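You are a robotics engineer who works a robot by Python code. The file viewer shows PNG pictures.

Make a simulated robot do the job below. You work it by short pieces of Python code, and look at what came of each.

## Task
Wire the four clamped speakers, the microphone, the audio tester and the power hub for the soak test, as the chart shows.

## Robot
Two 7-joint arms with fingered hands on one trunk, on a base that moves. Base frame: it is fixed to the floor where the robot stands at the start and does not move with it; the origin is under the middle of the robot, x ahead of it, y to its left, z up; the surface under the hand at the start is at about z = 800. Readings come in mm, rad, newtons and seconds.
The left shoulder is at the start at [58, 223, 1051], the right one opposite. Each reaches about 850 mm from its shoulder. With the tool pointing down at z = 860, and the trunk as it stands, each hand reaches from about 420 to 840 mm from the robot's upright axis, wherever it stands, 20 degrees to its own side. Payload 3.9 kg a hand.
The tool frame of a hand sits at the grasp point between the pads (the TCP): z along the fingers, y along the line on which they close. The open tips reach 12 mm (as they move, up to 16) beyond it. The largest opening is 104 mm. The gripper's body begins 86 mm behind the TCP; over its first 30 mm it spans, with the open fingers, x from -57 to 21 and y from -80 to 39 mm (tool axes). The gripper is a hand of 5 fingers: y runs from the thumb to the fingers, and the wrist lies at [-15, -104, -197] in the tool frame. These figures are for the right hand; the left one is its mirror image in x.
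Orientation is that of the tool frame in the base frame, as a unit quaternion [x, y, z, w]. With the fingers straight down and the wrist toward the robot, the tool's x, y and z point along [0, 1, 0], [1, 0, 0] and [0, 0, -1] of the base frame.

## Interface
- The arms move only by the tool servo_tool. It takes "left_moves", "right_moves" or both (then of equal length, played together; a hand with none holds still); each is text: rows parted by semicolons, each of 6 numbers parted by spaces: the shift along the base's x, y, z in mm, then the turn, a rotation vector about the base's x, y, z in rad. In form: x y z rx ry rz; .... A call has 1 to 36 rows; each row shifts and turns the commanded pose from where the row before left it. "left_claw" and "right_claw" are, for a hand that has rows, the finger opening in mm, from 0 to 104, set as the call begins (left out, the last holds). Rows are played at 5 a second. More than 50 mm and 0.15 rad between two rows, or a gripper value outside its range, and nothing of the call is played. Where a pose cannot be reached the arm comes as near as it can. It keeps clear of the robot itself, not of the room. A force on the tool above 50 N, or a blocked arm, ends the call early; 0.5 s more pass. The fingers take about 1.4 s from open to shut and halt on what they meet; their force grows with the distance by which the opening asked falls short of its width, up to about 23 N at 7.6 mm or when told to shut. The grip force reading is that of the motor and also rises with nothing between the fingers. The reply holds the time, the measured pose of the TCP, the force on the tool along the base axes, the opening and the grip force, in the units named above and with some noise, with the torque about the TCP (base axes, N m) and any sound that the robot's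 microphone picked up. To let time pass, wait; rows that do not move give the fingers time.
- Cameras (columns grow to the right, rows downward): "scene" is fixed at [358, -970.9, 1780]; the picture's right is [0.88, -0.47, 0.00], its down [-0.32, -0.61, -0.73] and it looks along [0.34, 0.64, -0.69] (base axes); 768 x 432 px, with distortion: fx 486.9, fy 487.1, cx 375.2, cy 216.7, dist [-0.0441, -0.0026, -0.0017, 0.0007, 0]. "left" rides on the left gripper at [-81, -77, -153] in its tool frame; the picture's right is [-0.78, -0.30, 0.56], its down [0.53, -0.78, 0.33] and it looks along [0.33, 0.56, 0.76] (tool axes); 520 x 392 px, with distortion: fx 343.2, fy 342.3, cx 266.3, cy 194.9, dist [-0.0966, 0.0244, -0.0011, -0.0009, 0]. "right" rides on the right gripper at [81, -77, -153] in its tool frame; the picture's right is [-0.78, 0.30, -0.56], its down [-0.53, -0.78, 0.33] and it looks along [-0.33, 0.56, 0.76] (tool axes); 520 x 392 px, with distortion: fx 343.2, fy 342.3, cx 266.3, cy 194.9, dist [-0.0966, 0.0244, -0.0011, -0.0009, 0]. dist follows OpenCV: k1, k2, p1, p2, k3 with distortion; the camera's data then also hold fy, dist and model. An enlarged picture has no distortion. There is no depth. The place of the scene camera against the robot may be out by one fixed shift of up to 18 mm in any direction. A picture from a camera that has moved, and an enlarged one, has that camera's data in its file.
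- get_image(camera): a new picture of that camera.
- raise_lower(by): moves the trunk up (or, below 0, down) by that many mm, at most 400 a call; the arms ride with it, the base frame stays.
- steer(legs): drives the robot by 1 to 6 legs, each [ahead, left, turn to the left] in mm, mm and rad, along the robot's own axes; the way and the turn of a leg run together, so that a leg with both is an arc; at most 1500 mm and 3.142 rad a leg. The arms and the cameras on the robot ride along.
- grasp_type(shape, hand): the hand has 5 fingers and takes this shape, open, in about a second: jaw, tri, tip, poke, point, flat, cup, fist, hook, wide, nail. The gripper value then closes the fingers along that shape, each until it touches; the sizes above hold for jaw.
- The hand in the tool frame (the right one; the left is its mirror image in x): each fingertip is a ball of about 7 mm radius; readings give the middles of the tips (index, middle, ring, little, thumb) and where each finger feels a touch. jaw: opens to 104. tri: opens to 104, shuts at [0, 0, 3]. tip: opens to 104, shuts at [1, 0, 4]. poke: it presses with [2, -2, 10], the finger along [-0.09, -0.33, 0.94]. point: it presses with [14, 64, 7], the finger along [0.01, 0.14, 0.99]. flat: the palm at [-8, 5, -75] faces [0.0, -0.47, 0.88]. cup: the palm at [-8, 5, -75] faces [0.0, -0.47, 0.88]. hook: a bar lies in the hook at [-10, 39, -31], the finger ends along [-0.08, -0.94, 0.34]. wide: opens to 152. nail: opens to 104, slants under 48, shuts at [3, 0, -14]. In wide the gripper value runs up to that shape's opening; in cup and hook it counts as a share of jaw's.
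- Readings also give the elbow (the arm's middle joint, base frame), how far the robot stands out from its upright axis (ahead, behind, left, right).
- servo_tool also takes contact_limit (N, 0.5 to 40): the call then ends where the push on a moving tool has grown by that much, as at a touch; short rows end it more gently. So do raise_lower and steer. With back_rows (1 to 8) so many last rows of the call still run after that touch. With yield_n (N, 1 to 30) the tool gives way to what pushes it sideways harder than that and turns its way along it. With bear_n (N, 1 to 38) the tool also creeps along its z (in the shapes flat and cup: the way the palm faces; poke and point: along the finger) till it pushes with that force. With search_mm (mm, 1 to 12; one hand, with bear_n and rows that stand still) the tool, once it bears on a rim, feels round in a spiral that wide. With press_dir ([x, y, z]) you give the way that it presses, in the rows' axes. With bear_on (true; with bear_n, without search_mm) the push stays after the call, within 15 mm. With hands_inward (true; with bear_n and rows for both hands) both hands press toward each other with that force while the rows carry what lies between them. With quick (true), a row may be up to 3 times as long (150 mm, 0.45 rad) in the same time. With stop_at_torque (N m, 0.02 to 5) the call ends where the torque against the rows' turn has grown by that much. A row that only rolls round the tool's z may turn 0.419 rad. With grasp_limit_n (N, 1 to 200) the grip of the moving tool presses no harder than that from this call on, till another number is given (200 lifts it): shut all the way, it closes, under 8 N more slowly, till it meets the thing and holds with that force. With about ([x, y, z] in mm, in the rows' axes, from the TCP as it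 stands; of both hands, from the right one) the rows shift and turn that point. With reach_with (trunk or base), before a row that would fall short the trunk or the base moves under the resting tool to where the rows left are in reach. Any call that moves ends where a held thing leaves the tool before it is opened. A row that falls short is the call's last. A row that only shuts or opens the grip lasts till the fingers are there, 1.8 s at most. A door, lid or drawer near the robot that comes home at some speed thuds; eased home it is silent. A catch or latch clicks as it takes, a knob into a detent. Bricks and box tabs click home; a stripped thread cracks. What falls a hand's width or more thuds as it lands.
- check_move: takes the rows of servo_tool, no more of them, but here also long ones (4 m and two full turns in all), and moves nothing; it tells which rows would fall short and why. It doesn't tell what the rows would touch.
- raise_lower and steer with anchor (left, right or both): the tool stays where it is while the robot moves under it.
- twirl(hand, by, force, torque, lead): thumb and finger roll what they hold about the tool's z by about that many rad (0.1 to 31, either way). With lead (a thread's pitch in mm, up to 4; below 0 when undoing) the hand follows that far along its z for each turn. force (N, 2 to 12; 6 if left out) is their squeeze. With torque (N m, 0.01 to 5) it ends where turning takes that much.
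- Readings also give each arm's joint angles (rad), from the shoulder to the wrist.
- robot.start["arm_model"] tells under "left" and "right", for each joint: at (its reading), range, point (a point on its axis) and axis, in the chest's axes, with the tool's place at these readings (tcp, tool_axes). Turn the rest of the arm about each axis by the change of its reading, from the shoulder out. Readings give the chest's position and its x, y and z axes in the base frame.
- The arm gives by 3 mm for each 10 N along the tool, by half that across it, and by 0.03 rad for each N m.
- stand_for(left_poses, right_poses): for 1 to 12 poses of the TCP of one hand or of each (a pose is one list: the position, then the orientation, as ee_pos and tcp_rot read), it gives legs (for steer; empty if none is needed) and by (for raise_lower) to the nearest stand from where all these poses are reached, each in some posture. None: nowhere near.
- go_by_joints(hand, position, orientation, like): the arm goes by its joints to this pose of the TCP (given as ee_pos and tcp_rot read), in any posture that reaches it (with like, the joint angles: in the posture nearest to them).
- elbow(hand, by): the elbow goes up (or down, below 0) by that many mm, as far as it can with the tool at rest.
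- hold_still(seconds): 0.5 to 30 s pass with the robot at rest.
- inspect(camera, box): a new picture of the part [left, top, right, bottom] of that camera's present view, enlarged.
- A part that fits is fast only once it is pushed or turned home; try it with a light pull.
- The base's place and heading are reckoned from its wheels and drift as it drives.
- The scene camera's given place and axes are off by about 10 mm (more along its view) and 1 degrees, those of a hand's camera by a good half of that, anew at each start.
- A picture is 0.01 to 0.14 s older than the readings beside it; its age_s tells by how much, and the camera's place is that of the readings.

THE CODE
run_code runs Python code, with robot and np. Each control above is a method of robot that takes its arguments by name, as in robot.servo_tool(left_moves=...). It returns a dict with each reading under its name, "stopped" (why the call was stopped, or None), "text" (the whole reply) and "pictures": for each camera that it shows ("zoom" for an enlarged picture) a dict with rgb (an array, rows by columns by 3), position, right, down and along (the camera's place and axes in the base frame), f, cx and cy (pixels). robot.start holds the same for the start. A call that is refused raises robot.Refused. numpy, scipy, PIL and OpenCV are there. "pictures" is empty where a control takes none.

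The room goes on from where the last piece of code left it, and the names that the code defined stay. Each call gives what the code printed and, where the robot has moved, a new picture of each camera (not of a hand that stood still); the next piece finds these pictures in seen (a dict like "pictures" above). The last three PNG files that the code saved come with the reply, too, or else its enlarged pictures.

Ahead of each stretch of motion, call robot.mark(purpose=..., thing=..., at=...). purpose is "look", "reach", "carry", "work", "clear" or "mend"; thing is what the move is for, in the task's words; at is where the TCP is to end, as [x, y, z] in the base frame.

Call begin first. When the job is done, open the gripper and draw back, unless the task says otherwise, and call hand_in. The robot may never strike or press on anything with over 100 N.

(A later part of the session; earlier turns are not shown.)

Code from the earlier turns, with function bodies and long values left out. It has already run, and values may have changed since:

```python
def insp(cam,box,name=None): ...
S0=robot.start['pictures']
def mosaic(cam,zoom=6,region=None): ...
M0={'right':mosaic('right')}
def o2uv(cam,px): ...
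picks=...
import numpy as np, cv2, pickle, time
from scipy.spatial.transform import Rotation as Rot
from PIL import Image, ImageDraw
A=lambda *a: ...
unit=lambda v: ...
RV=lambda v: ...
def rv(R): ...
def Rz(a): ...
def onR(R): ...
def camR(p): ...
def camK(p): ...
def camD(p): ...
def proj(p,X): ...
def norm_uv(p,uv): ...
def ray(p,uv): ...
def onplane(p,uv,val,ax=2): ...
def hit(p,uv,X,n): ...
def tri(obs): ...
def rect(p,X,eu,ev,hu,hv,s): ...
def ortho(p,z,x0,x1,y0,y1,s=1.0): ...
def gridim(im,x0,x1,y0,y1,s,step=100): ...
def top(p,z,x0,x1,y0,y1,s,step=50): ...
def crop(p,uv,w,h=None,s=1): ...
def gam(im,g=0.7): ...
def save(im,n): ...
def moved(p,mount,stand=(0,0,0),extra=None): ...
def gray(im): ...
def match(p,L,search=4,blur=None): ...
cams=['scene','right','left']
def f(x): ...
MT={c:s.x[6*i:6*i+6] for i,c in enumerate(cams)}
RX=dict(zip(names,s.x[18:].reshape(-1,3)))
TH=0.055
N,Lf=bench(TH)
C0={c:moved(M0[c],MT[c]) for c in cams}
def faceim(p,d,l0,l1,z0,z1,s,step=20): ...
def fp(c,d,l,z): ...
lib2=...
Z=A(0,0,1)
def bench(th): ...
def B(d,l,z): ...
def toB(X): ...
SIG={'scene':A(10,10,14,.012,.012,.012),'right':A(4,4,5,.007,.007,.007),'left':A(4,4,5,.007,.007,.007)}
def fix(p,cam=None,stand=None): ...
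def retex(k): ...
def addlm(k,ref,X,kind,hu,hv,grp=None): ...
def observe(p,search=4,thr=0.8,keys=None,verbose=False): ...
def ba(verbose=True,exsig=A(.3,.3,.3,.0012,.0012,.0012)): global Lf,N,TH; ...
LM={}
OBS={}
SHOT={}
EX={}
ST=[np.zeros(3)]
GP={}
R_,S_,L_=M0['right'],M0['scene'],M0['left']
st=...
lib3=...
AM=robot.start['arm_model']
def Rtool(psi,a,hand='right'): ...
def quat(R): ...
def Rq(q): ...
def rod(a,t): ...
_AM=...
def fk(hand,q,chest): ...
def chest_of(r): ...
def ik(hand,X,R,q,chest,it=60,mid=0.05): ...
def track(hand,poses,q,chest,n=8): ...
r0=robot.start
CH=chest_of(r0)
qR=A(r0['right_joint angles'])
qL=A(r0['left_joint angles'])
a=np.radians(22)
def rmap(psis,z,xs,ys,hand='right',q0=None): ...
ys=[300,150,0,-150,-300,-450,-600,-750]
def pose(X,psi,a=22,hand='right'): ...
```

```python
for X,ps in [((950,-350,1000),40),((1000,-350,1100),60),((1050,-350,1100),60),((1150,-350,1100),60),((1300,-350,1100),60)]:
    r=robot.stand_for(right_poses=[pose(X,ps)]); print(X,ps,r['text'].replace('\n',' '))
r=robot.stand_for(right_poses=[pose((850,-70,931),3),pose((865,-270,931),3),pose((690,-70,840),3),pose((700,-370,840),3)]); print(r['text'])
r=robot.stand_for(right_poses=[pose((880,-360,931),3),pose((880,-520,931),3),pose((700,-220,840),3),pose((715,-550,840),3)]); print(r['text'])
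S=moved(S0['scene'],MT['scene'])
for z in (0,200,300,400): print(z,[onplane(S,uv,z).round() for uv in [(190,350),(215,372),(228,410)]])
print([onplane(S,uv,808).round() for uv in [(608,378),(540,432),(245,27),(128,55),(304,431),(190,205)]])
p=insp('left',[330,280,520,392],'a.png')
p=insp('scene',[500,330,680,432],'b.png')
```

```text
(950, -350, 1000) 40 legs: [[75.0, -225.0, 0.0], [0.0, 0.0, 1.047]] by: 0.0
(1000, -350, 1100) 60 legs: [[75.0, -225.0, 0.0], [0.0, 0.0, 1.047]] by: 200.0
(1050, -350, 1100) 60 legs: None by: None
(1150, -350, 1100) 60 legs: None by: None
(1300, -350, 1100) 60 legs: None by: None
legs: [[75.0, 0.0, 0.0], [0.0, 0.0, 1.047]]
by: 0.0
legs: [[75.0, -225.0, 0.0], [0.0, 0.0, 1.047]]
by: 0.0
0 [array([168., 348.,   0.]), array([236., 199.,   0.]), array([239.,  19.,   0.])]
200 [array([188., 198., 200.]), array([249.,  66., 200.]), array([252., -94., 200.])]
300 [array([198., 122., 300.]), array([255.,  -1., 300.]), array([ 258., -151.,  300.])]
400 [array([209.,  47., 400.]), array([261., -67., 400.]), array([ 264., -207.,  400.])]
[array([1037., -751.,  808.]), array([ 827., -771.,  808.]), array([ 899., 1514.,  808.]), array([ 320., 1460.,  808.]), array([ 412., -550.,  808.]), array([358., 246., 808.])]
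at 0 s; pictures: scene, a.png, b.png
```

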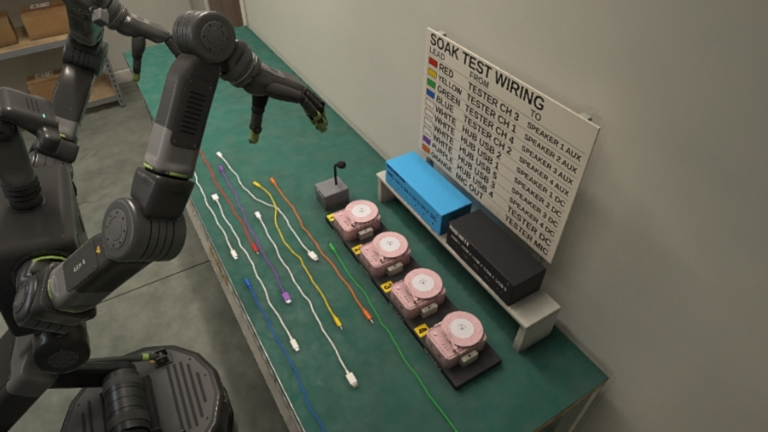

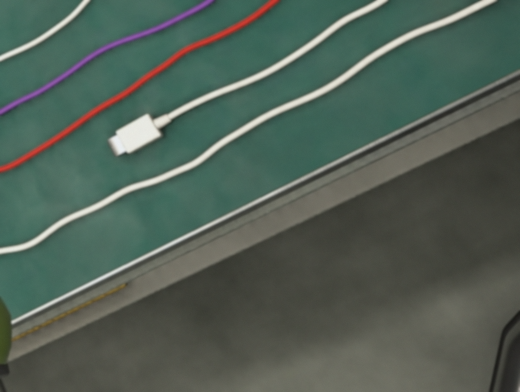

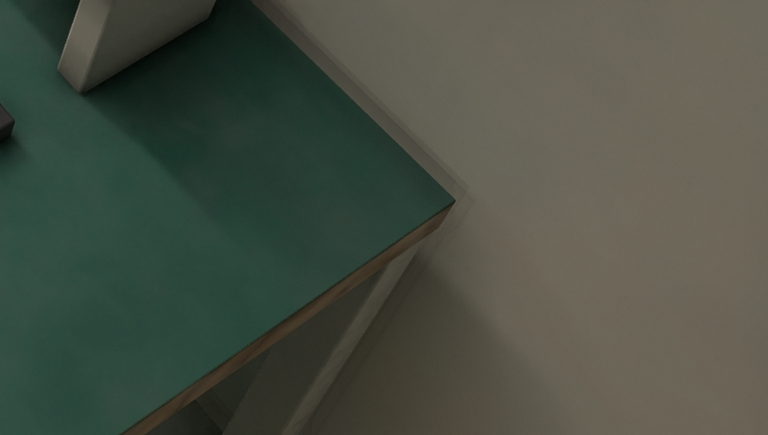

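```python
def chest_at(x,y,h,dz=0):
    p0=A(-4.4,-3.5,0); Q=Rz(h)
    return Q@(CH[0]-p0)+A(x,y,dz),Q@CH[1]
def reach(X,psi,ch,h,hand='right',a=np.radians(22)):
    # from a middle posture, turning the short way
    Q=Rz(h); mid=ch[0]*A(1,1,0)+Q@A(480,-300,0)+A(0,0,1000)
    ps0=np.radians(20)+h*0.5
    o=track(hand,[(mid,Rtool(ps0,a)),(A(X)+A(0,0,60),Rtool((ps0+psi)/2,a)),(A(X),Rtool(psi,a))],qR,ch,n=4)[-1]
    return o
def rmap(h,psi,z,xs,ys,dz=0):
    ch=chest_at(78,0,np.radians(h),dz)
    print('h',h,'psi',psi,'z',z,'dz',dz); print('      ',' '.join('%5d'%y for y in ys))
    for x in xs:
        row=[]
        for y in ys:
            o=reach((x,y,z),np.radians(psi),ch,np.radians(h))
            row.append('%5.2f'%o[2] if o[1]<3 else '    -')
        print('%5d '%x,' '.join(row))
ys=[500,400,300,200,100,0,-100,-200,-300,-400,-500,-600,-700]
for h in (30,45,60):
    rmap(h,92,815,[660,540,420],ys)
    rmap(h,3,840,[690],ys)
    rmap(h,3,930,[870],ys)
    rmap(h,-88,815,[680,560,440],ys)
```

```text
h 30 psi 92 z 815 dz 0
         500   400   300   200   100     0  -100  -200  -300  -400  -500  -600  -700
  660      -  0.43  0.61  0.51  0.47  0.34  0.32  0.41  0.26     -     -     -     -
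  540   0.02  0.38  0.59  0.37  0.11     -     -  0.04  0.17     -     -     -     -
  420      -  0.21  0.40  0.18     -     -     -     -     -     -     -     -     -
h 30 psi 3 z 840 dz 0
         500   400   300   200   100     0  -100  -200  -300  -400  -500  -600  -700
  690      -     -     -  0.16  0.22  0.21  0.14  0.08  0.22  0.55  0.57  0.56  0.66
h 30 psi 3 z 930 dz 0
         500   400   300   200   100     0  -100  -200  -300  -400  -500  -600  -700
  870      -     -     -     -     -  0.26  0.27  0.30  0.35  0.47  0.57     -     -
h 30 psi -88 z 815 dz 0
         500   400   300   200   100     0  -100  -200  -300  -400  -500  -600  -700
  680      -     -     -     -     -  0.00  0.03  0.01     -     -     -     -     -
  560      -     -     -  0.00  0.19  0.21  0.16  0.05     -  0.45  0.47  0.40  0.26
  440      -     -     -  0.32  0.42  0.41  0.31  0.14  0.27  0.38  0.37  0.42  0.55
h 45 psi 92 z 815 dz 0
         500   400   300   200   100     0  -100  -200  -300  -400  -500  -600  -700
  660   0.49  0.62  0.52  0.44  0.27  0.19  0.23  0.27  0.06     -     -     -     -
  540   0.45  0.63  0.47  0.16     -     -     -     -     -     -     -     -     -
  420   0.28  0.48  0.33     -     -     -     -     -     -     -     -     -     -
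h 45 psi 3 z 840 dz 0
         500   400   300   200   100     0  -100  -200  -300  -400  -500  -600  -700
  690      -     -  0.10  0.17  0.15  0.05     -  0.31  0.35  0.30  0.25  0.28  0.39
h 45 psi 3 z 930 dz 0
         500   400   300   200   100     0  -100  -200  -300  -400  -500  -600  -700
  870      -     -     -     -  0.18  0.16  0.13  0.15  0.29  0.65  0.69     -     -
h 45 psi -88 z 815 dz 0
         500   400   300   200   100     0  -100  -200  -300  -400  -500  -600  -700
  680      -     -     -     -  0.02  0.05  0.00     -  0.40  0.39  0.31     -     -
  560      -     -     -  0.20  0.24  0.20  0.09  0.48  0.42  0.40  0.44  0.55  0.18
  440      -     -  0.30  0.44  0.46  0.37  0.19  0.13  0.19  0.20  0.25  0.29  0.30
h 60 psi 92 z 815 dz 0
         500   400   300   200   100     0  -100  -200  -300  -400  -500  -600  -700
  660   0.64  0.53  0.45  0.28  0.14  0.12  0.05     -     -     -     -     -     -
  540   0.65  0.53  0.25     -     -     -     -     -     -     -     -     -     -
  420   0.53  0.45  0.13     -     -     -     -     -     -     -     -     -     -
h 60 psi 3 z 840 dz 0
         500   400   300   200   100     0  -100  -200  -300  -400  -500  -600  -700
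  690      -  0.08  0.11  0.09     -     -  0.25  0.24  0.10     -     -     -  0.21
h 60 psi 3 z 930 dz 0
         500   400   300   200   100     0  -100  -200  -300  -400  -500  -600  -700
  870      -     -     -  0.13  0.06     -  0.20  0.45  0.40  0.38  0.45     -     -
h 60 psi -88 z 815 dz 0
         500   400   300   200   100     0  -100  -200  -300  -400  -500  -600  -700
  680      -     -     -  0.02  0.05  0.00  0.43  0.48  0.50  0.54  0.49     -     -
  560      -     -  0.18  0.25  0.23  0.16  0.47  0.35  0.27  0.32  0.34  0.27     -
  440      -  0.23  0.42  0.48  0.42  0.19  0.07  0.07  0.11     -     -     -     -
at 0 s; pictures: none, as the robot has not moved
```

```python
rng=np.random.default_rng(0)
rg=_AM['right'][5]
def best(X,psi,ch,a=np.radians(22),n=14):
    out=[]
    for i in range(n):
        q=rng.uniform(rg[:,0],rg[:,1])*0.8
        o=ik('right',A(X),Rtool(np.radians(psi),a),q,ch,it=70,mid=.1)
        if o[1]<2 and o[3][3][2]>930: out.append(o)
    out.sort(key=lambda o:-o[2]); res=[]
    for o in out:
        if all(np.abs(o[0]-p[0]).max()>1.2 for p in res): res.append(o)
    return res
ch=chest_at(78,0,np.radians(35))
for X,ps in [((663,-119,815),93),((615,235,815),93),((527,103,815),93),((421,-130,815),93),((690,-70,844),3),((700,-370,844),3),((860,-150,931),3),((875,-440,931),3),((648,-365,815),-87),((478,-25,815),-87),((493,-223,815),-87)]:
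    print(X,ps)
    for o in best(X,ps,ch): print('    ',o[0],round(o[2],2),o[3][3].round())
```

```text
(663, -119, 815) 93
     [ 0.85  1.89 -1.08  2.2   0.9  -0.54  1.54] 0.31 [ 399. -430. 1123.]
     [ 1.03  1.86 -1.22  2.2  -2.21  0.59 -1.67] 0.31 [ 394. -437. 1106.]
     [ 2.04 -0.09  2.02  2.2  -0.9  -1.42 -1.59] 0.31 [ 507.   46. 1141.]
     [ 2.17 -0.02  2.11  2.2   2.2   1.3   1.46] 0.31 [ 508.   21. 1178.]
     [-0.2   2.46 -0.64  2.2   2.4   0.41  0.51] 0.11 [ 464. -262. 1274.]
     [-0.25  2.51 -0.65  2.2  -0.81 -0.46 -2.52] 0.06 [ 469. -244. 1279.]
(615, 235, 815) 93
     [ 1.37  0.67 -1.31  1.93  0.6  -1.49  1.88] 0.52 [ 570. -154.  959.]
(527, 103, 815) 93
     [ 1.58  1.03 -1.67  2.5  -2.55  1.52 -0.92] 0.02 [ 560. -261. 1020.]
     [ 1.26  1.02 -1.32  2.5   0.55 -1.62  2.07] 0.02 [ 548. -267.  968.]
     [-0.94  2.29  0.78  2.5   0.63 -1.27  2.58] 0.02 [ 562. -218. 1140.]
     [-0.84  2.37  0.66  2.5  -2.52  1.21 -0.47] 0.02 [ 557. -202. 1166.]
(421, -130, 815) 93
(690, -70, 844) 3
(700, -370, 844) 3
     [ 0.53  2.06 -0.89  2.   -2.08  1.22 -0.46] 0.5 [ 394. -409. 1187.]
(860, -150, 931) 3
     [ 1.45 -0.06  0.9   1.31 -1.48 -1.47  1.15] 0.34 [514.  40. 968.]
     [-0.65  2.35  0.4   1.31 -1.63  1.44 -0.61] 0.22 [ 537. -225. 1199.]
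     [ 2.09  1.03 -1.94  1.31 -2.09  1.79 -0.71] 0.21 [ 554. -266. 1108.]
(875, -440, 931) 3
     [ 1.59  0.51  1.18  1.05 -1.34 -1.18  0.78] 0.83 [ 581. -132. 1017.]
     [ 2.02  0.46  1.7   1.05  1.04  0.76 -2.28] 0.72 [ 573. -121. 1128.]
     [-0.24  1.86  0.15  1.05  1.21 -1.26  1.96] 0.71 [ 481. -369. 1131.]
     [ 1.83  1.46 -1.47  1.05 -2.35  1.49 -1.33] 0.51 [ 485. -378. 1058.]
     [ 1.56  1.45 -1.15  1.05  0.74 -1.51  1.78] 0.49 [ 487. -377. 1049.]
(648, -365, 815) -87
     [ 1.75  0.22  1.77  1.38  0.78  1.48 -0.79] 0.53 [ 565.  -37. 1051.]
     [ 1.5   0.2   1.5   1.38 -2.05 -1.69  2.19] 0.31 [556. -37. 976.]
     [-0.39  1.94 -0.08  1.38  1.98 -1.76 -2.68] 0.25 [ 495. -350. 1140.]
(478, -25, 815) -87
     [ 1.81  0.92 -1.85  1.94 -0.96  1.7   1.67] 0.31 [ 573. -227. 1060.]
     [-0.94  2.38  0.76  1.94  2.38 -1.45 -1.69] 0.19 [ 565. -192. 1147.]
     [-0.87  2.44  0.65  1.94 -0.7   1.39  1.39] 0.13 [ 560. -178. 1168.]
(493, -223, 815) -87
     [-0.24  2.12 -0.15  2.12 -0.96  1.45  1.05] 0.39 [ 486. -326. 1197.]
     [-0.2   1.98 -0.1   2.12  2.11 -1.58 -2.01] 0.39 [ 481. -354. 1164.]
     [ 2.08 -0.29  2.12  2.12  0.68  1.15 -0.63] 0.11 [ 459.   94. 1147.]
     [ 1.26  1.55 -1.29  2.12 -1.21  1.98  1.32] 0.03 [ 463. -399. 1044.]
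at 0 s; pictures: none, as the robot has not moved
```

```python
ys=[600,500,400,300,200,100,0,-100,-200,-300,-400,-500,-600]
for h,dz in ((20,150),(35,150)):
    rmap(h,92,815,[660,540,420],ys,dz)
    rmap(h,3,840,[690],ys,dz)
    rmap(h,3,930,[870],ys,dz)
    rmap(h,-88,815,[680,560,440],ys,dz)
```

```text
h 20 psi 92 z 815 dz 150
         600   500   400   300   200   100     0  -100  -200  -300  -400  -500  -600
  660      -     -     -  0.41  0.27  0.16  0.15  0.24  0.41  0.45     -     -     -
  540      -     -  0.08  0.31  0.16     -     -     -     -  0.23  0.73  0.69  0.43
  420      -     -  0.00  0.23  0.19     -     -     -     -  0.11  0.53  0.70  0.79
h 20 psi 3 z 840 dz 150
         600   500   400   300   200   100     0  -100  -200  -300  -400  -500  -600
  690      -     -     -     -     -  0.32  0.35  0.36  0.38  0.42  0.36  0.41  0.54
h 20 psi 3 z 930 dz 150
         600   500   400   300   200   100     0  -100  -200  -300  -400  -500  -600
  870      -     -     -     -     -     -     -  0.51  0.56  0.65  0.66  0.59     -
h 20 psi -88 z 815 dz 150
         600   500   400   300   200   100     0  -100  -200  -300  -400  -500  -600
  680      -     -     -     -     -     -     -  0.06  0.14  0.17  0.19     -     -
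  560      -     -     -     -     -  0.13  0.28  0.31  0.29  0.26  0.24  0.26  0.34
  440      -     -     -     -  0.09  0.40  0.45  0.43  0.38  0.32  0.32  0.44  0.56
h 35 psi 92 z 815 dz 150
         600   500   400   300   200   100     0  -100  -200  -300  -400  -500  -600
  660      -     -  0.46  0.31  0.16  0.06  0.02     -  0.18  0.72  0.76  0.80     -
  540      -     -  0.40  0.26  0.07     -     -     -  0.06  0.25  0.59  0.77  0.57
  420      -     -  0.25  0.34  0.19     -     -     -     -  0.05  0.08     -     -
h 35 psi 3 z 840 dz 150
         600   500   400   300   200   100     0  -100  -200  -300  -400  -500  -600
  690      -     -     -     -  0.28  0.31  0.30  0.28  0.34  0.42  0.43  0.46  0.63
h 35 psi 3 z 930 dz 150
         600   500   400   300   200   100     0  -100  -200  -300  -400  -500  -600
  870      -     -     -     -     -  0.09  0.40  0.43  0.48  0.57  0.59  0.70     -
h 35 psi -88 z 815 dz 150
         600   500   400   300   200   100     0  -100  -200  -300  -400  -500  -600
  680      -     -     -     -     -     -  0.15  0.21  0.22  0.23  0.25  0.31     -
  560      -     -     -     -  0.10  0.32  0.36  0.35  0.32  0.32  0.42  0.55  0.62
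  440      -     -     -     -  0.42  0.51  0.51  0.48  0.44  0.46  0.58  0.71  0.75
at 0 s; pictures: none, as the robot has not moved
```

```python
S=moved(S0['scene'],MT['scene'])
top(S,190,-450,450,-450,450,0.9,100).save('a.png')
C0={c:fix(M0[c]) for c in cams}
ims=[]
def plugim(p,X,psi,s=8,hu=32,hv=14,step=5):
    e=A(np.cos(psi),np.sin(psi),0); im,ok=rect(p,X,e,np.cross(e,Z),hu,hv,s)
    I=Image.fromarray(im); d=ImageDraw.Draw(I)
    for u in range(-int(hu//step)*step,int(hu)+1,step):
        d.line([((u+hu)*s,0),((u+hu)*s,8 if u%10 else 14)],fill=(255,255,0))
        if u%10==0: d.text(((u+hu)*s+2,12),str(u),fill=(255,255,0))
    for v in range(-int(hv//step)*step,int(hv)+1,step):
        d.line([(0,(v+hv)*s),(8,(v+hv)*s)],fill=(255,255,0)); d.text((10,(v+hv)*s-5),str(-v),fill=(255,255,0))
    d.line([(hu*s-5,hv*s),(hu*s+5,hv*s)],fill=(255,0,255)); d.line([(hu*s,hv*s-5),(hu*s,hv*s+5)],fill=(255,0,255))
    return np.array(I)
rows=[]
for px,ps in [((669,385),93),((672,444),-82),((773,557),-88),((911,588),-87)]:
    X=onplane(C0['right'],o2uv('right',px),813); print(X,toB(X))
    rows.append(np.hstack([plugim(C0[c],X,np.radians(ps)) for c in ('right','scene')]))
save(np.vstack(rows),'b.png')
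```

```text
[ 665.49 -115.44  813.  ] [ 658.3  -151.17  813.  ]
[ 607.45 -118.54  813.  ] [ 600.17 -151.14  813.  ]
[ 496.65 -217.9   813.  ] [ 484.17 -244.38  813.  ]
[ 466.57 -353.04  813.  ] [ 446.85 -377.7   813.  ]
at 0 s; pictures: a.png, b.png
```

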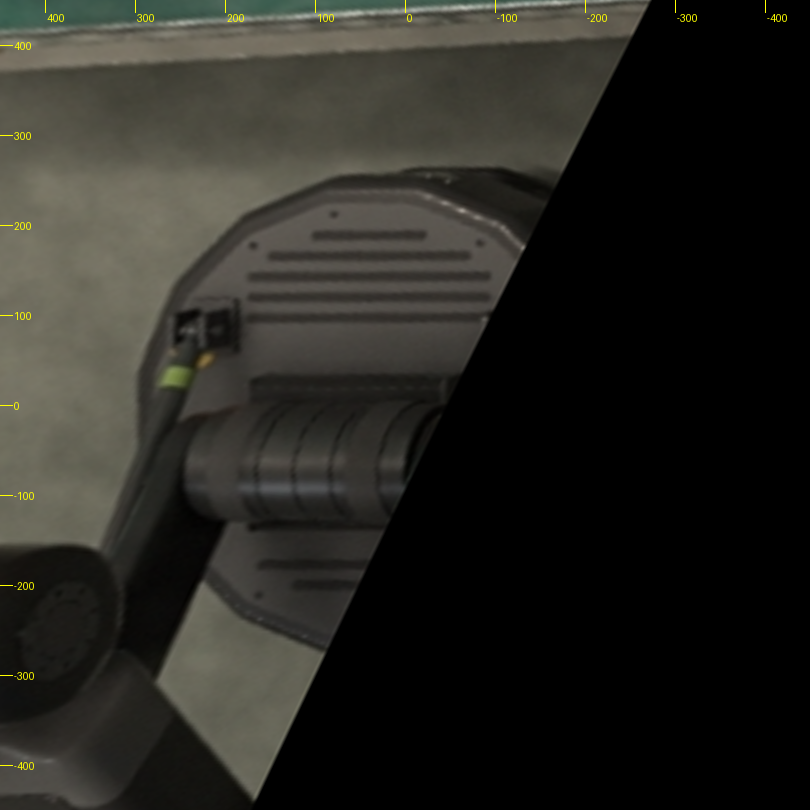

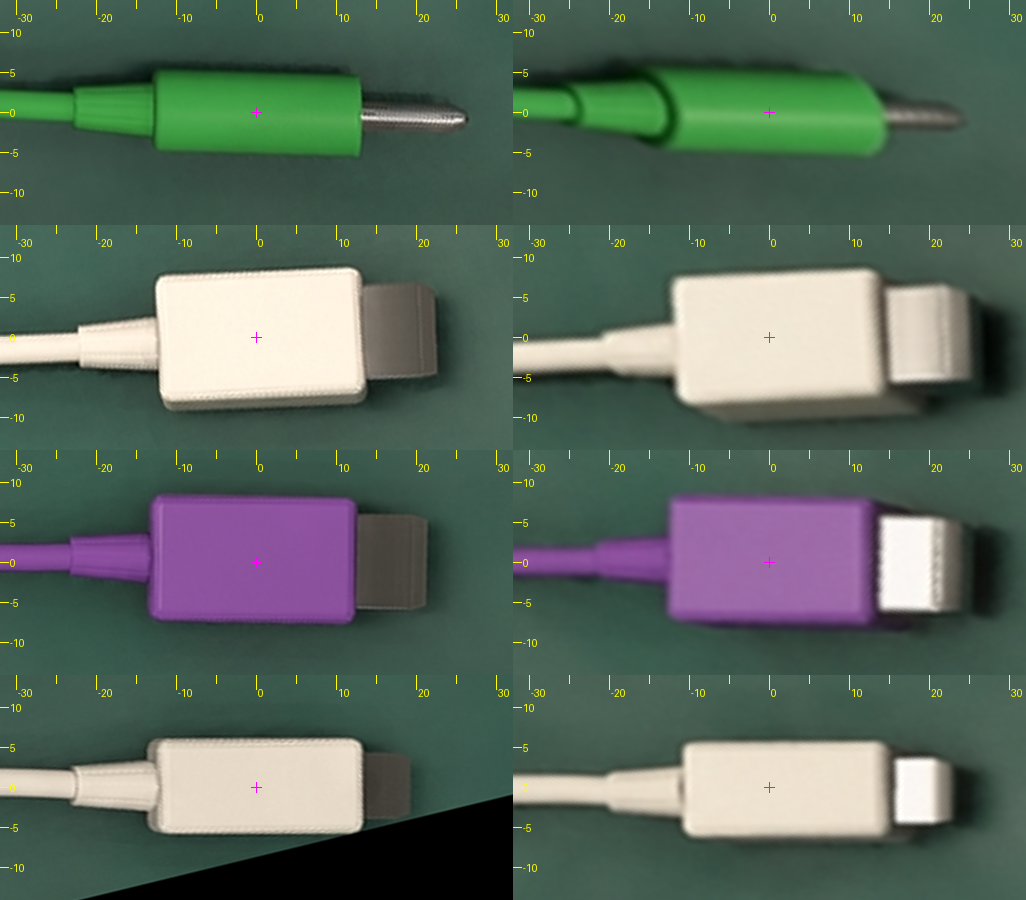

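```python
lib4=r'''
def note(r):
    global RD
    RD=dict(RD); RD.update({k:v for k,v in r.items() if k!='pictures'}); return r
def brief(r=None):
    r=r or RD
    print('t',r.get('time_s'),'stop',r.get('stopped'),'| tcp',r['right_ee_pos'],'F',r['right_force'],'T',r['right_wrist_torque'],'w',r['right_gripper_width'],'gf',r['right_finger_force'],'q',np.round(r['right_joint angles'],2))
    known=tuple(k+':' for k in r if k!='text')
    ex=[l for l in r['text'].split('\n') if not l.startswith(known) or 'sound' in l or 'touch' in l or 'mean' in l]
    if ex: print('   ',' | '.join(ex))
def drive(x,y,h,**kw):
    bx,by,bh=RD['robot x, y, heading']; dh=h-bh
    d=Rz(-bh-dh/2)@A(x-bx,y-by,0)/np.sinc(dh/2/np.pi)
    r=note(robot.steer(legs=[[float(d[0]),float(d[1]),float(dh)]],**kw)); ST.append(ST[-1].copy()); print('base',r['robot x, y, heading'],r['stopped']); return r
NSH=[0]
def tag(p,cam,shot=None):
    if shot is None: NSH[0]+=1; shot='%s%d'%(cam[0],NSH[0])
    p.update(cam=cam,stand=len(ST)-1,shot=shot if cam!='scene' else 'scene0'); return p
def shoot(cam): return tag(robot.get_image(camera=cam)['pictures'][cam],cam)
def zoom(full,X,half=None,z=6):
    """enlarged picture about the world point X, of the camera that took 'full' (which stands still)"""
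    cam=full['cam']; W,H=(768,432) if cam=='scene' else (520,392)
    q=fix(full); u=proj(q,X)
    if half: z=min(6,H/2/(half*q['f']/np.linalg.norm(q['position']-X)))
    w,h=W/z,H/z; l=float(np.clip(u[0]-w/2,0,W-w)); t=float(np.clip(u[1]-h/2,0,H-h))
    p=robot.inspect(camera=cam,box=[int(l),int(t),int(l)+int(round(w)),int(t)+int(round(h))])['pictures']['zoom']
    for k in ('position','right','down','along'): p['raw_'+k]=p[k]; p[k]=full[k]
    return tag(p,cam,full['shot'])
'''
open('lib4.py','w').write(lib4); RD={k:v for k,v in robot.start.items() if k!='pictures'}; exec(lib4)
robot.mark(purpose='reach',thing='green lead, left plug',at=[665,-115,820])
r=note(robot.grasp_type(shape='tip',hand='right')); brief(r); print(r['right_fingertips'])
sf=shoot('scene'); pz=zoom(sf,A(r['right_ee_pos'])+A(-20,0,50),half=120); save(gam(pz['rgb']),'a.png'); TIPV=(pz,dict(RD))
r=note(robot.raise_lower(by=150)); brief(r); print(r['chest position'],r['chest axes'],r['trunk travel left (down, up)'])
r=drive(88,-330,0.52); brief(r); print(r['chest position'],r['stands out'])
```

```text
t 0.9 stop None | tcp [549.3, -253.1, 1294.8] F [0.9, 1.4, 0.4] T [-0.01, 0.01, 0.02] w 103.4 gf 0.1 q [ 2.48  0.47 -1.28  0.86 -1.73  1.88 -2.77]
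[[1.5, 57.5, 3.1], [-9.2, -3.2, -43.4], [-25.1, -7.6, -49.8], [-35.8, -8.3, -55.1], [-0.5, -59.0, 2.6]]
t 3.3 stop None | tcp [549.6, -251.9, 1442.8] F [0.5, -0.2, 0.0] T [0.0, -0.02, 0.03] w 103.6 gf 0.0 q [ 2.33  0.36 -1.38  0.62 -1.7   1.77 -2.89]
[-22.7, 0.7, 1209.7] [[0.9998, 0.0, -0.0194], [0.0, 1.0, -0.0001], [0.0194, 0.0001, 0.9998]] [-325.0, 66.0]
base [91.9, -324.2, 0.501] None
t 6.3 stop None | tcp [695.0, -283.5, 1446.3] F [0.7, -0.7, 0.3] T [0.02, -0.03, -0.01] w 103.6 gf 0.0 q [ 2.33  0.37 -1.38  0.63 -1.7   1.77 -2.89]
[72.2, -337.9, 1209.5] [617.0, 352.0, 484.0, 388.0]
at 6 s; pictures: scene, right, left, a.png
```

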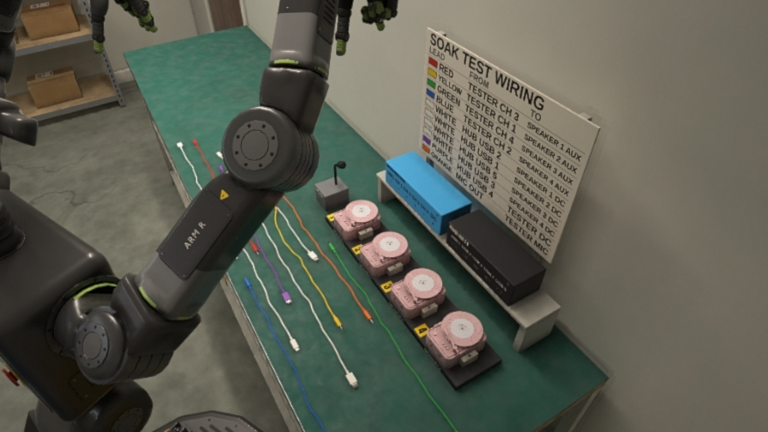

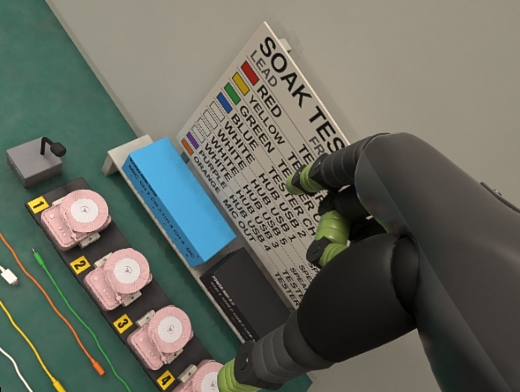

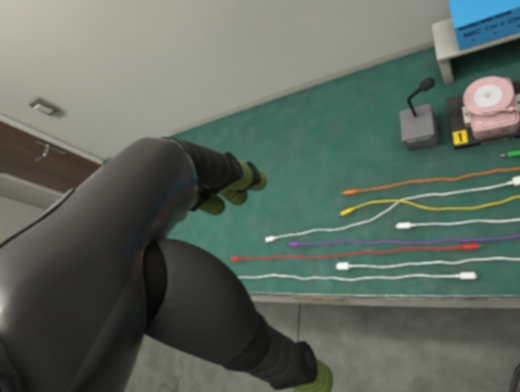

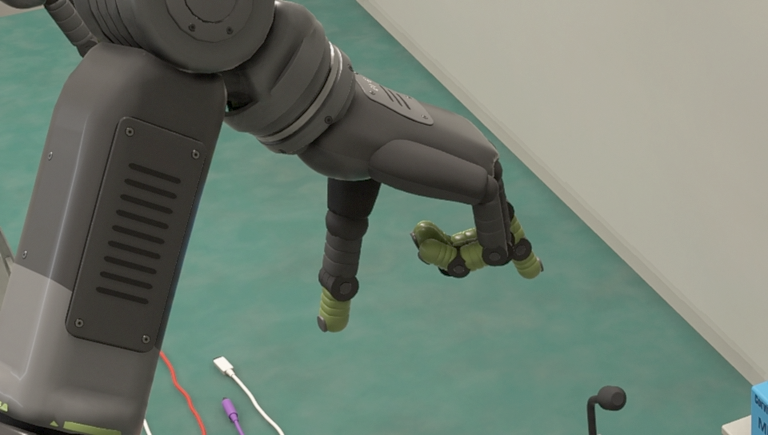

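```python
pz,rd=TIPV; q=fix(pz); P=A(rd['right_ee_pos']); R=Rq(rd['right_tcp_rot'])
for t in rd['right_fingertips']: print(proj(q,P+R@A(t)).round(),end=' ')
print()
for nm,uv,x in [('idx tip',(529,265),1.5),('idx dip',(521,249),3),('idx pip',(510,212),6),('thumb tip',(333,318),0),('thumb ip',(340,287),0),('lit pip',(494,256),-43),('lit pip low',(494,267),-43),('lit dip',(457,268),-39),('lit dip low',(457,278),-39),('lit tip',(430,250),-36),('lit mcp',(487,195),-50),('mid pip',(515,245),-10)]:
    print(nm,(R.T@(hit(q,uv,P+R[:,0]*x,R[:,0])-P)).round(1))
fr=shoot('right'); fl=shoot('left')
for p in (fr,fl): observe(p,16,.75,verbose=True)
for X in [LM['l1']['X'],LM['sp3']['X'],LM['cU1']['X'],LM['cPUR']['X'],LM['hU2']['X']]:
    p=zoom(fr,X,z=3); observe(p,12,.8,verbose=True)
for X in [LM['l1']['X'],LM['tMIC']['X']]:
    p=zoom(fl,X,z=3); observe(p,12,.8,verbose=True)
print(ba()); print(ST)
```

```text
[531. 271.] [428. 234.] [429. 239.] [433. 240.] [337. 324.] 
idx tip [ 1.5 56.4 -1. ]
idx dip [  3.   53.  -11.7]
idx pip [  6.   49.7 -34.9]
thumb tip [ -0.  -60.5  -1.6]
thumb ip [ -0.  -53.4 -19.5]
lit pip [-43.   21.5 -41. ]
lit pip low [-43.   20.8 -34.4]
lit dip [-39.    1.6 -37.1]
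lit dip low [-39.    0.9 -31.2]
lit tip [-36.  -10.7 -50. ]
lit mcp [-50.   19.2 -81.4]
mid pip [-10.   45.2 -23.5]
r2 28 ['tMIC', 'tCH1', 'tCH2', 'tCH3', 'tCH4', 'tDC', 'tCorv', 'tTEST', 'hU1', 'hU2', 'hU3', 'hU4', 'hPOW', 'hHUB', 'sp1', 'l1', 'sp2', 'l2', 'sp3', 'l3', 'l4', 'cPUR', 'cORA', 'cMIC', 'cOUT', 'cU4', 'cU1', 'cTES']
l3 8 ['tMIC', 'tCH1', 'tCorv', 'tTEST', 's1A', 's1D', 'sp1', 'l1']
r2 2 ['sp1', 'l1']
r2 10 ['hU1', 'hU2', 'hU3', 'hU4', 'hPOW', 'hHUB', 'sp2', 'sp3', 'l3', 'l4']
r2 1 ['hPOW']
r2 0 []
r2 8 ['tDC', 'hU1', 'hU2', 'hU3', 'hU4', 'hPOW', 'hHUB', 'sp3']
l3 2 ['sp1', 'l1']
l3 5 ['tMIC', 'tCH1', 'tCorv', 'tTEST', 'sp1']
scene [-4.01 18.37 -9.23] [10.  -2.5 -0.6] sd [4.18 2.94 3.93] [1.  3.  2.9]
right [-0.44 -1.1  -1.73] [ 6.8 -3.   4.4] sd [2.59 2.5  2.7 ] [2.5 2.  3.2]
left [-1.7  -0.94 -1.37] [ -1.2 -11.    3.3] sd [2.82 2.86 3.09] [3.6 3.  3.4]
th 0.053 {'chart': np.float64(969.5), 'hub': np.float64(869.9), 'lab': np.float64(821.0), 'mic': np.float64(711.6), 's1': np.float64(698.1), 's2': np.float64(698.2), 's3': np.float64(698.2), 's4': np.float64(698.3), 'spin': np.float64(868.0), 'tester': np.float64(870.1)}
{'right0': (37, 0.29, []), 'scene0': (39, 0.16, []), 'left0': (6, 0.16, []), 'r2': (28, 0.89, []), 'l3': (8, 0.39, [])}
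[array([0., 0., 0.]), array([-4.96, -0.49,  0.01])]
at 6 s; pictures: 172_zoom.png, 173_zoom.png, 174_zoom.png
```

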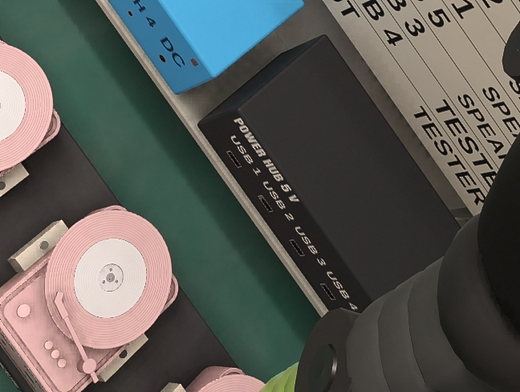

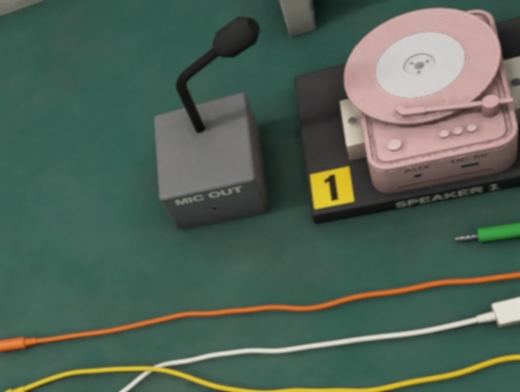

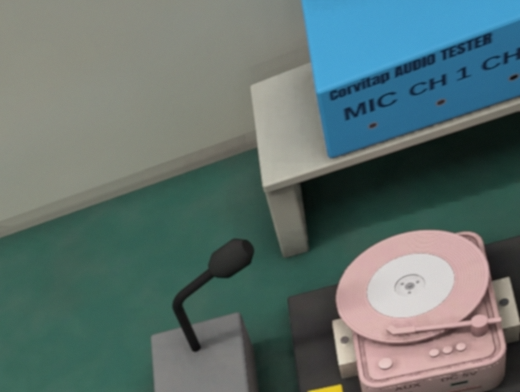

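```python
lib5=r'''
TILT=np.radians(30)
def w2b(X,R=None):
    s=ST[-1]; Q=Rz(s[2]); Xb=Q.T@(A(X)-A(s[0],s[1],0)); return Xb if R is None else (Xb,Q.T@R)
def b2w(X,R=None):
    s=ST[-1]; Q=Rz(s[2]); Xw=Q@A(X)+A(s[0],s[1],0); return Xw if R is None else (Xw,Q@R)
def now(): return b2w(RD['right_ee_pos'],Rq(RD['right_tcp_rot']))
def path_rows(way,start=None,step=38,turn=0.11,ease=True):
    """rows along a smooth path through the world poses in way"""
    P0,R0=start if start else now(); Ps=[A(P0)]+[A(w[0]) for w in way]; Rs=[R0]+[w[1] for w in way]
    ln=[max(np.linalg.norm(Ps[i+1]-Ps[i])/step,np.linalg.norm(rv(Rs[i+1]@Rs[i].T))/turn,1e-3) for i in range(len(way))]
    T=np.r_[0,np.cumsum(ln)]
    from scipy.interpolate import PchipInterpolator
    from scipy.spatial.transform import Slerp
    f=PchipInterpolator(T,A(Ps)); g=Slerp(T,Rot.from_matrix(A(Rs)))
    n=max(1,int(np.ceil(T[-1])))
    while True:
        w=np.ones(n)
        if ease and n>=4: w[0]=w[-1]=0.5
        ts=np.clip(np.r_[0,np.cumsum(w)]/w.sum()*T[-1],0,T[-1]); X=f(ts); Q=g(ts).as_matrix(); Qs=Rz(ST[-1][2]).T
        rows=A([np.r_[Qs@(X[i+1]-X[i]),Qs@rv(Q[i+1]@Q[i].T)] for i in range(n)])
        if np.linalg.norm(rows[:,:3],axis=1).max()<min(49,step*1.3) and np.linalg.norm(rows[:,3:],axis=1).max()<min(.147,turn*1.3): return rows
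        n+=1
def txt(rows): return '; '.join('%.2f %.2f %.2f %.5f %.5f %.5f'%tuple(r) for r in rows)
def check(way,start=None):
    P,R=start if start else now(); rows=[]; Qs=Rz(ST[-1][2]).T
    for X,Q in way: rows.append(np.r_[Qs@(A(X)-P),Qs@rv(Q@R.T)]); P,R=A(X),Q
    t=robot.check_move(right_moves=txt(rows))['text']; return t
def model(way,q=None,ch=None):
    o=track('right',[w2b(*w) for w in way],RD['right_joint angles'] if q is None else q,chest_of(RD) if ch is None else ch,n=6)
    for w,x in zip(way,o): print('  ',A(w[0]).round(),x[0],'err %.1f margin %.2f'%(x[1],x[2]),'elbow',x[3][3].round())
    return o
def servo(rows,**kw):
    r=note(robot.servo_tool(right_moves=txt(rows),**kw)); brief(r); return r
def mark(purpose,thing,X): robot.mark(purpose=purpose,thing=thing,at=[round(float(v),1) for v in w2b(X)])
def RT(psi_deg,a=None): return Rtool(np.radians(psi_deg),TILT if a is None else np.radians(a))
'''
open('lib5.py','w').write(lib5); exec(lib5)
G=B(659,-151,812)
way=[(A(640,-200,1100),RT(100,20)),(G+A(-15,0,90),RT(93)),(G,RT(93)),(G+A(-30,-30,70),RT(75)),(B(640,-407,860),RT(3)),(B(683,-407,842),RT(3)),(B(620,-500,900),RT(-20)),(B(655,-760,880),RT(-87)),(B(655,-760,812),RT(-87))]
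print(check(way)); o=model(way)
save(np.zeros((8,8,3),np.uint8),'a.png')
```

```text
every row is in reach
right fingertips at the last pose, as now bent (base frame): [[632.0, -736.0, 811.0], [692.0, -701.0, 849.0], [695.0, -683.0, 847.0], [695.0, -670.0, 847.0], [750.0, -731.0, 811.0]]
   [ 640. -200. 1100.] [ 1.81  0.83 -1.62  1.87 -2.01  1.23 -1.55] err 0.0 margin 0.64 elbow [ 525. -606. 1259.]
   [ 651. -116.  902.] [ 1.34  0.6  -1.68  1.63 -2.58  0.96 -1.1 ] err 0.0 margin 0.28 elbow [ 533. -532. 1139.]
   [ 666. -116.  812.] [ 1.16  0.53 -1.66  1.4  -2.74  0.8  -1.08] err 0.0 margin 0.13 elbow [ 517. -516. 1086.]
   [ 636. -146.  882.] [ 1.44  0.54 -1.9   1.72 -2.64  1.22 -0.62] err 0.0 margin 0.22 elbow [ 537. -511. 1160.]
   [ 661. -373.  860.] [ 1.55  0.61 -2.12  1.69 -2.09  1.71  0.29] err 0.0 margin 0.29 elbow [ 540. -535. 1187.]
   [ 704. -370.  842.] [ 1.48  0.59 -2.07  1.5  -2.15  1.65  0.15] err 0.0 margin 0.36 elbow [ 538. -528. 1169.]
   [ 646. -466.  900.] [ 1.66  0.8  -2.15  1.77 -1.87  1.82  0.47] err 0.0 margin 0.19 elbow [ 531. -594. 1216.]
   [ 694. -724.  880.] [ 1.37  0.95 -1.91  0.66 -1.58  1.89  0.32] err 0.0 margin 0.11 elbow [ 511. -642. 1158.]
   [ 694. -724.  812.] [ 1.13  0.7  -1.73  0.16 -1.67  1.79  0.1 ] err 0.1 margin 0.13 elbow [ 513. -573. 1090.]
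at 6 s; pictures: scene, a.png
```

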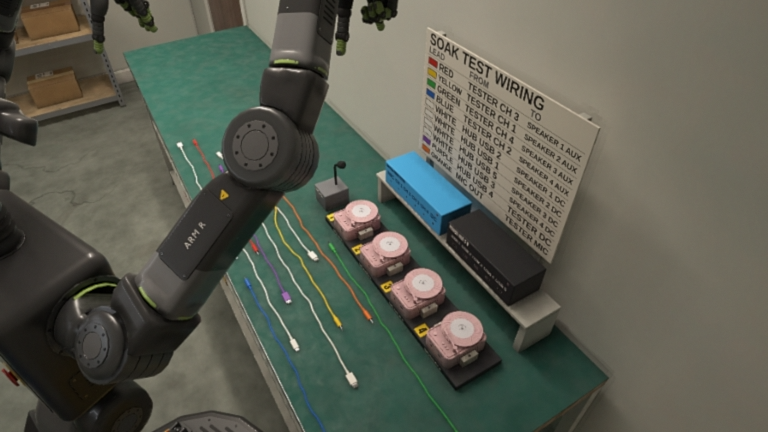

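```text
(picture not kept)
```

```python
mark('reach','green lead, left plug',G)
way=[(A(645,-180,1080),RT(100,22)),(G+A(-8,0,75),RT(93))]
r=servo(path_rows(way),right_claw=22); print(r['right_fingertips'],r['right_elbow'],r['chest position'])
fr=shoot('right'); observe(fr,8,.75,verbose=True)
for k in ['s1A','sp1','l2','tMIC','tCH3','micT','s2A']:
    u=proj(fix(fr),LM[k]['X'])
    if 0<u[0]<520 and 0<u[1]<392: observe(zoom(fr,LM[k]['X'],z=3),8,.8,verbose=True)
print(ba())
pg=zoom(fr,G,z=3); pt=zoom(fr,now()[0],z=4); sf=shoot('scene'); ps=zoom(sf,now()[0]+A(0,0,-10),z=5)
save(np.hstack([pg['rgb'],pt['rgb']]),'a.png'); save(gam(ps['rgb']),'b.png')
```

```text
t 10.7 stop None | tcp [661.6, -123.3, 886.8] F [1.5, -0.4, -0.3] T [-0.03, -0.04, -0.03] w 21.5 gf 0.0 q [ 1.25  0.6  -1.58  1.59 -2.62  0.96 -1.16]
[[-0.2, 18.9, 3.6], [-9.1, -3.9, -47.3], [-24.8, -7.4, -54.4], [-36.2, -8.1, -62.0], [0.5, -18.7, 3.2]] [525.3, -533.8, 1115.4] [72.7, -336.4, 1209.3]
r4 4 ['s1A', 'sp1', 'l1', 'micT']
r4 2 ['s1A', 'l1']
r4 1 ['sp1']
r4 0 []
r4 0 []
r4 1 ['micT']
r4 0 []
scene [-5.84 20.46 -6.96] [ 9.9 -2.2 -0.4] sd [3.61 2.4  3.  ] [0.9 2.4 2.5]
right [-2.94  0.65 -0.38] [ 6.5 -2.8  4.7] sd [1.58 1.66 2.59] [2.1 1.7 2.7]
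left [ 0.04  0.27 -0.01] [ -2.1 -10.9   3.8] sd [2.29 2.34 2.95] [2.9 2.8 3.1]
th 0.0526 {'chart': np.float64(968.0), 'hub': np.float64(868.4), 'lab': np.float64(818.5), 'mic': np.float64(710.2), 's1': np.float64(696.8), 's2': np.float64(696.8), 's3': np.float64(696.9), 's4': np.float64(696.9), 'spin': np.float64(865.5), 'tester': np.float64(868.6)}
{'right0': (37, 0.29, []), 'scene0': (39, 0.17, []), 'left0': (6, 0.21, []), 'r2': (28, 0.94, []), 'l3': (8, 0.36, []), 'r4': (4, 0.31, [])}
at 11 s; pictures: scene, right, a.png, b.png
```

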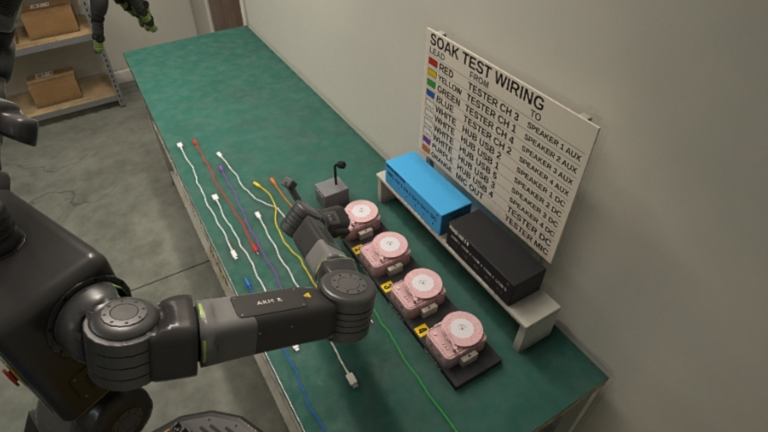

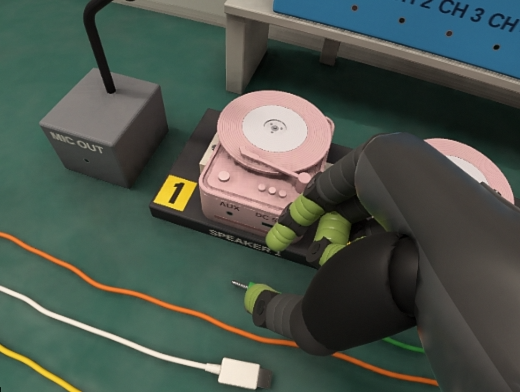

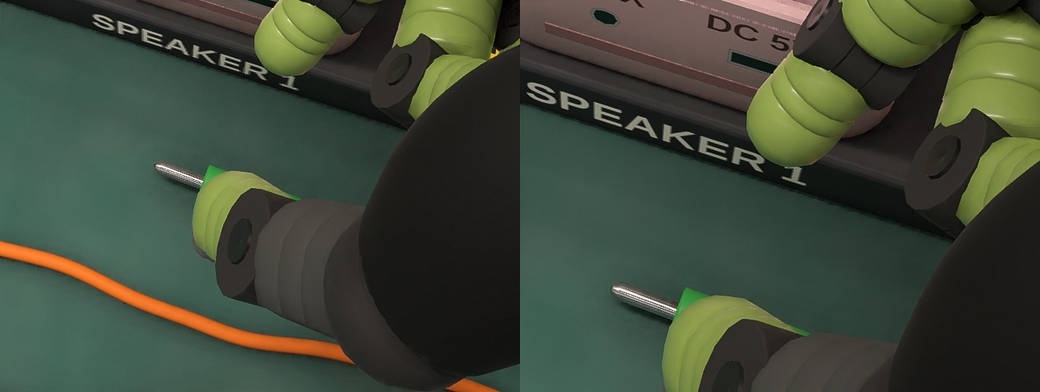

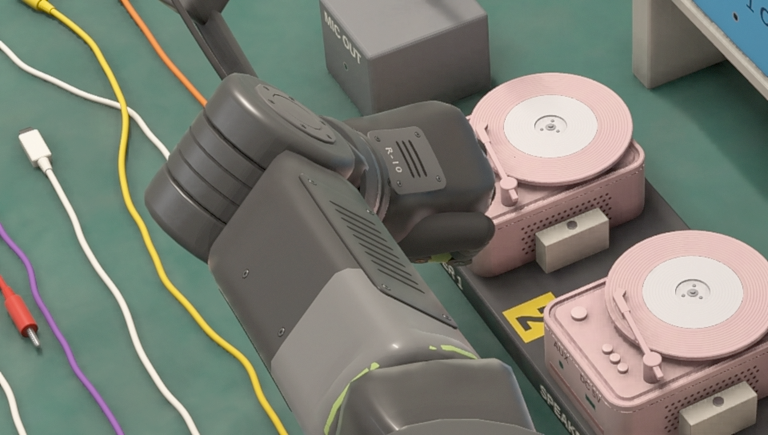

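```python
def symc(p,X,hu,hv,search=3):
    """centre of a point-symmetric mark on a front face"""
    q=fix(p); X=A(X)
    for it in range(3):
        g=gray(rect(q,X,-Lf,-Z,hu+search,hv+search,8)[0]); gx,gy=np.gradient(cv2.GaussianBlur(g,(0,0),1.5)); g=np.hypot(gx,gy)
        k=search*8; t=g[k:-k,k:-k][::-1,::-1].copy(); r=cv2.matchTemplate(g,t,cv2.TM_CCOEFF_NORMED)
        _,mx,_,(x,y)=cv2.minMaxLoc(r); X=X-Lf*(x-k)/16-Z*(y-k)/16
    return X,mx
SOCK={}
for k,t in zip(['MIC','CH1','CH2','CH3','CH4','TDC'],['tMIC','tCH1','tCH2','tCH3','tCH4','tDC']):
    X,m=symc(R_,LM[t]['X']-Z*19.7,5,5); addlm('o'+k,R_,X,'v',5,5,'tsock'); print(k,toB(X),round(m,2))
for i in range(1,6):
    X,m=symc(S_,LM['hU%d'%i]['X']-Z*20,10,6); addlm('oU%d'%i,S_,X,'v',10,6,'hsock'); print(i,toB(X),round(m,2))
for i in range(1,5):
    X,m=symc(R_,LM['s%dA'%i]['X']-Z*6,4,4); addlm('oA%d'%i,R_,X,'v',4.5,4.5,'ss%d'%i); print(i,toB(X),round(m,2))
    X,m=symc(R_,LM['s%dD'%i]['X']-Z*6,7,4); addlm('oD%d'%i,R_,X,'v',7.5,4.5,'ss%d'%i); print(i,toB(X),round(m,2))
X,m=symc(L_,LM['micT']['X']-Z*22,5,5); addlm('oOUT',L_,X,'v',4.5,4.5,None); print(toB(X),m)
save(np.vstack([faceim(fix(R_),685,-620,-40,795,825,2.5),faceim(fix(S_),685,-620,-40,795,825,2.5),faceim(fix(fr),685,-620,-40,795,825,2.5)]),'a.png')
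def circ(d,q,X,r,col=(255,0,255)):
    u=proj(q,X); rr=r*q['f']/((X-q['position'])@q['along']); d.ellipse([u[0]-rr,u[1]-rr,u[0]+rr,u[1]+rr],outline=col)
P,R=now(); tips=[P+R@A(t) for t in RD['right_fingertips']]
ims=[]
for i in (0,4):
    p=zoom(fr,tips[i]); q=fix(p); I=Image.fromarray(p['rgb']); d=ImageDraw.Draw(I); circ(d,q,tips[i],7); ims.append(np.array(I))
save(np.hstack(ims),'b.png')
```

```text
MIC [ 868.61 -111.33  926.45] 0.96
CH1 [ 868.62 -151.32  926.36] 0.97
CH2 [ 868.62 -191.35  926.45] 0.98
CH3 [ 868.63 -231.33  926.52] 0.96
CH4 [ 868.62 -271.33  926.48] 0.97
TDC [ 868.59 -311.28  926.59] 0.98
1 [ 868.47 -400.91  926.84] 0.96
2 [ 868.44 -440.9   926.96] 0.87
3 [ 868.44 -480.94  927.03] 0.98
4 [ 868.44 -520.9   927.17] 0.92
5 [ 868.45 -560.92  927.25] 0.98
1 [ 696.79 -106.43  839.8 ] 0.97
1 [ 696.8  -136.44  840.04] 0.99
2 [ 696.84 -256.39  839.8 ] 0.98
2 [ 696.85 -286.28  840.19] 0.98
3 [ 696.87 -406.3   840.08] 0.98
3 [ 696.87 -436.28  840.11] 0.98
4 [ 696.93 -556.16  840.21] 0.95
4 [ 696.94 -585.95  840.43] 0.97
[710.22  28.26 828.28] 0.9812146425247192
at 11 s; pictures: a.png, b.png
```

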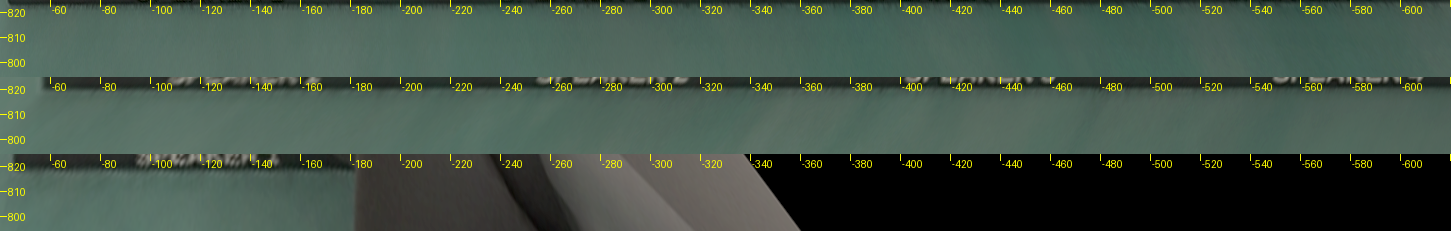

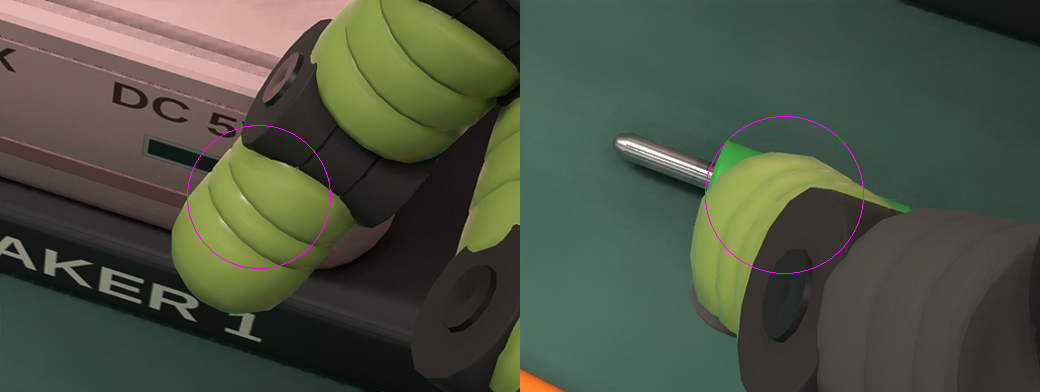

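```python
src=open('lib2.py').read()
src=src.replace("        for c in cams: prior(idx[c],SIG[c])","""        for S,Xb,n0,sg in TIPOBS:   # Xb: a fingertip in the robot's frame of that stand
            c=S['cam']; pi=idx[c] if c!='scene' else np.r_[idx[c],idx[('st',S['stand'])]]
            def e(x):
                q=moved(S,x[idx[c]]); X=Xb
                if c=='scene': s_=x[idx[('st',S['stand'])]]; X=Rz(s_[2])@Xb+A(s_[0],s_[1],0)
                cc=camR(q)@(X-q['position']); return (cc[:2]-n0*cc[2])/sg
            e0=e(x); J=[]
            for j in pi:
                y=x.copy(); y[j]+=1e-5; J.append((e(y)-e0)/1e-5)
            put(e0,pi,A(J).T); stat.setdefault('tips',[]).append((e0*sg).round(1).tolist())
        for c in cams: prior(idx[c],SIG[c])""").replace("exsig=A(.3,.3,.3,.0012,.0012,.0012)","exsig=A(.7,.7,.7,.002,.002,.002)")
open('lib2.py','w').write(src); exec(src)
Pb=A(RD['right_ee_pos']); Rb=Rq(RD['right_tcp_rot'])
TIPOBS=[]
p=zoom(fr,tips[0]); TIPOBS.append((p,Pb+Rb@A(0.3,18.7,3.4),norm_uv(p,(242,242)),0.6))
# plate-front labels
Xs,_=tri([(fix(S_),proj(fix(S_),B(685,-135,826))),(fix(fr),proj(fix(fr),B(685,-123,824.5)))]); print(toB(Xs))
pz,rd=TIPV; q=fix(pz); P0=A(rd['right_ee_pos']); R0=Rq(rd['right_tcp_rot'])
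I=Image.fromarray(gam(pz['rgb'])).resize((768*4,435*4),Image.BICUBIC); d=ImageDraw.Draw(I)
q4=dict(moved(pz,MT['scene'])); q4.update(f=q['f']*4,cx=q['cx']*4+1.5,cy=q['cy']*4+1.5)
for t in rd['right_fingertips']: circ(d,q4,P0+R0@A(t),7)
I.crop((1200,800,2300,1400)).save('a.png')
save(np.vstack([faceim(fix(p_),690,-620,-40,800,830,2.5) for p_ in (R_,S_,fr)]),'b.png')
```

```text
[ 691.28 -121.35  811.19]
at 11 s; pictures: a.png, b.png
```

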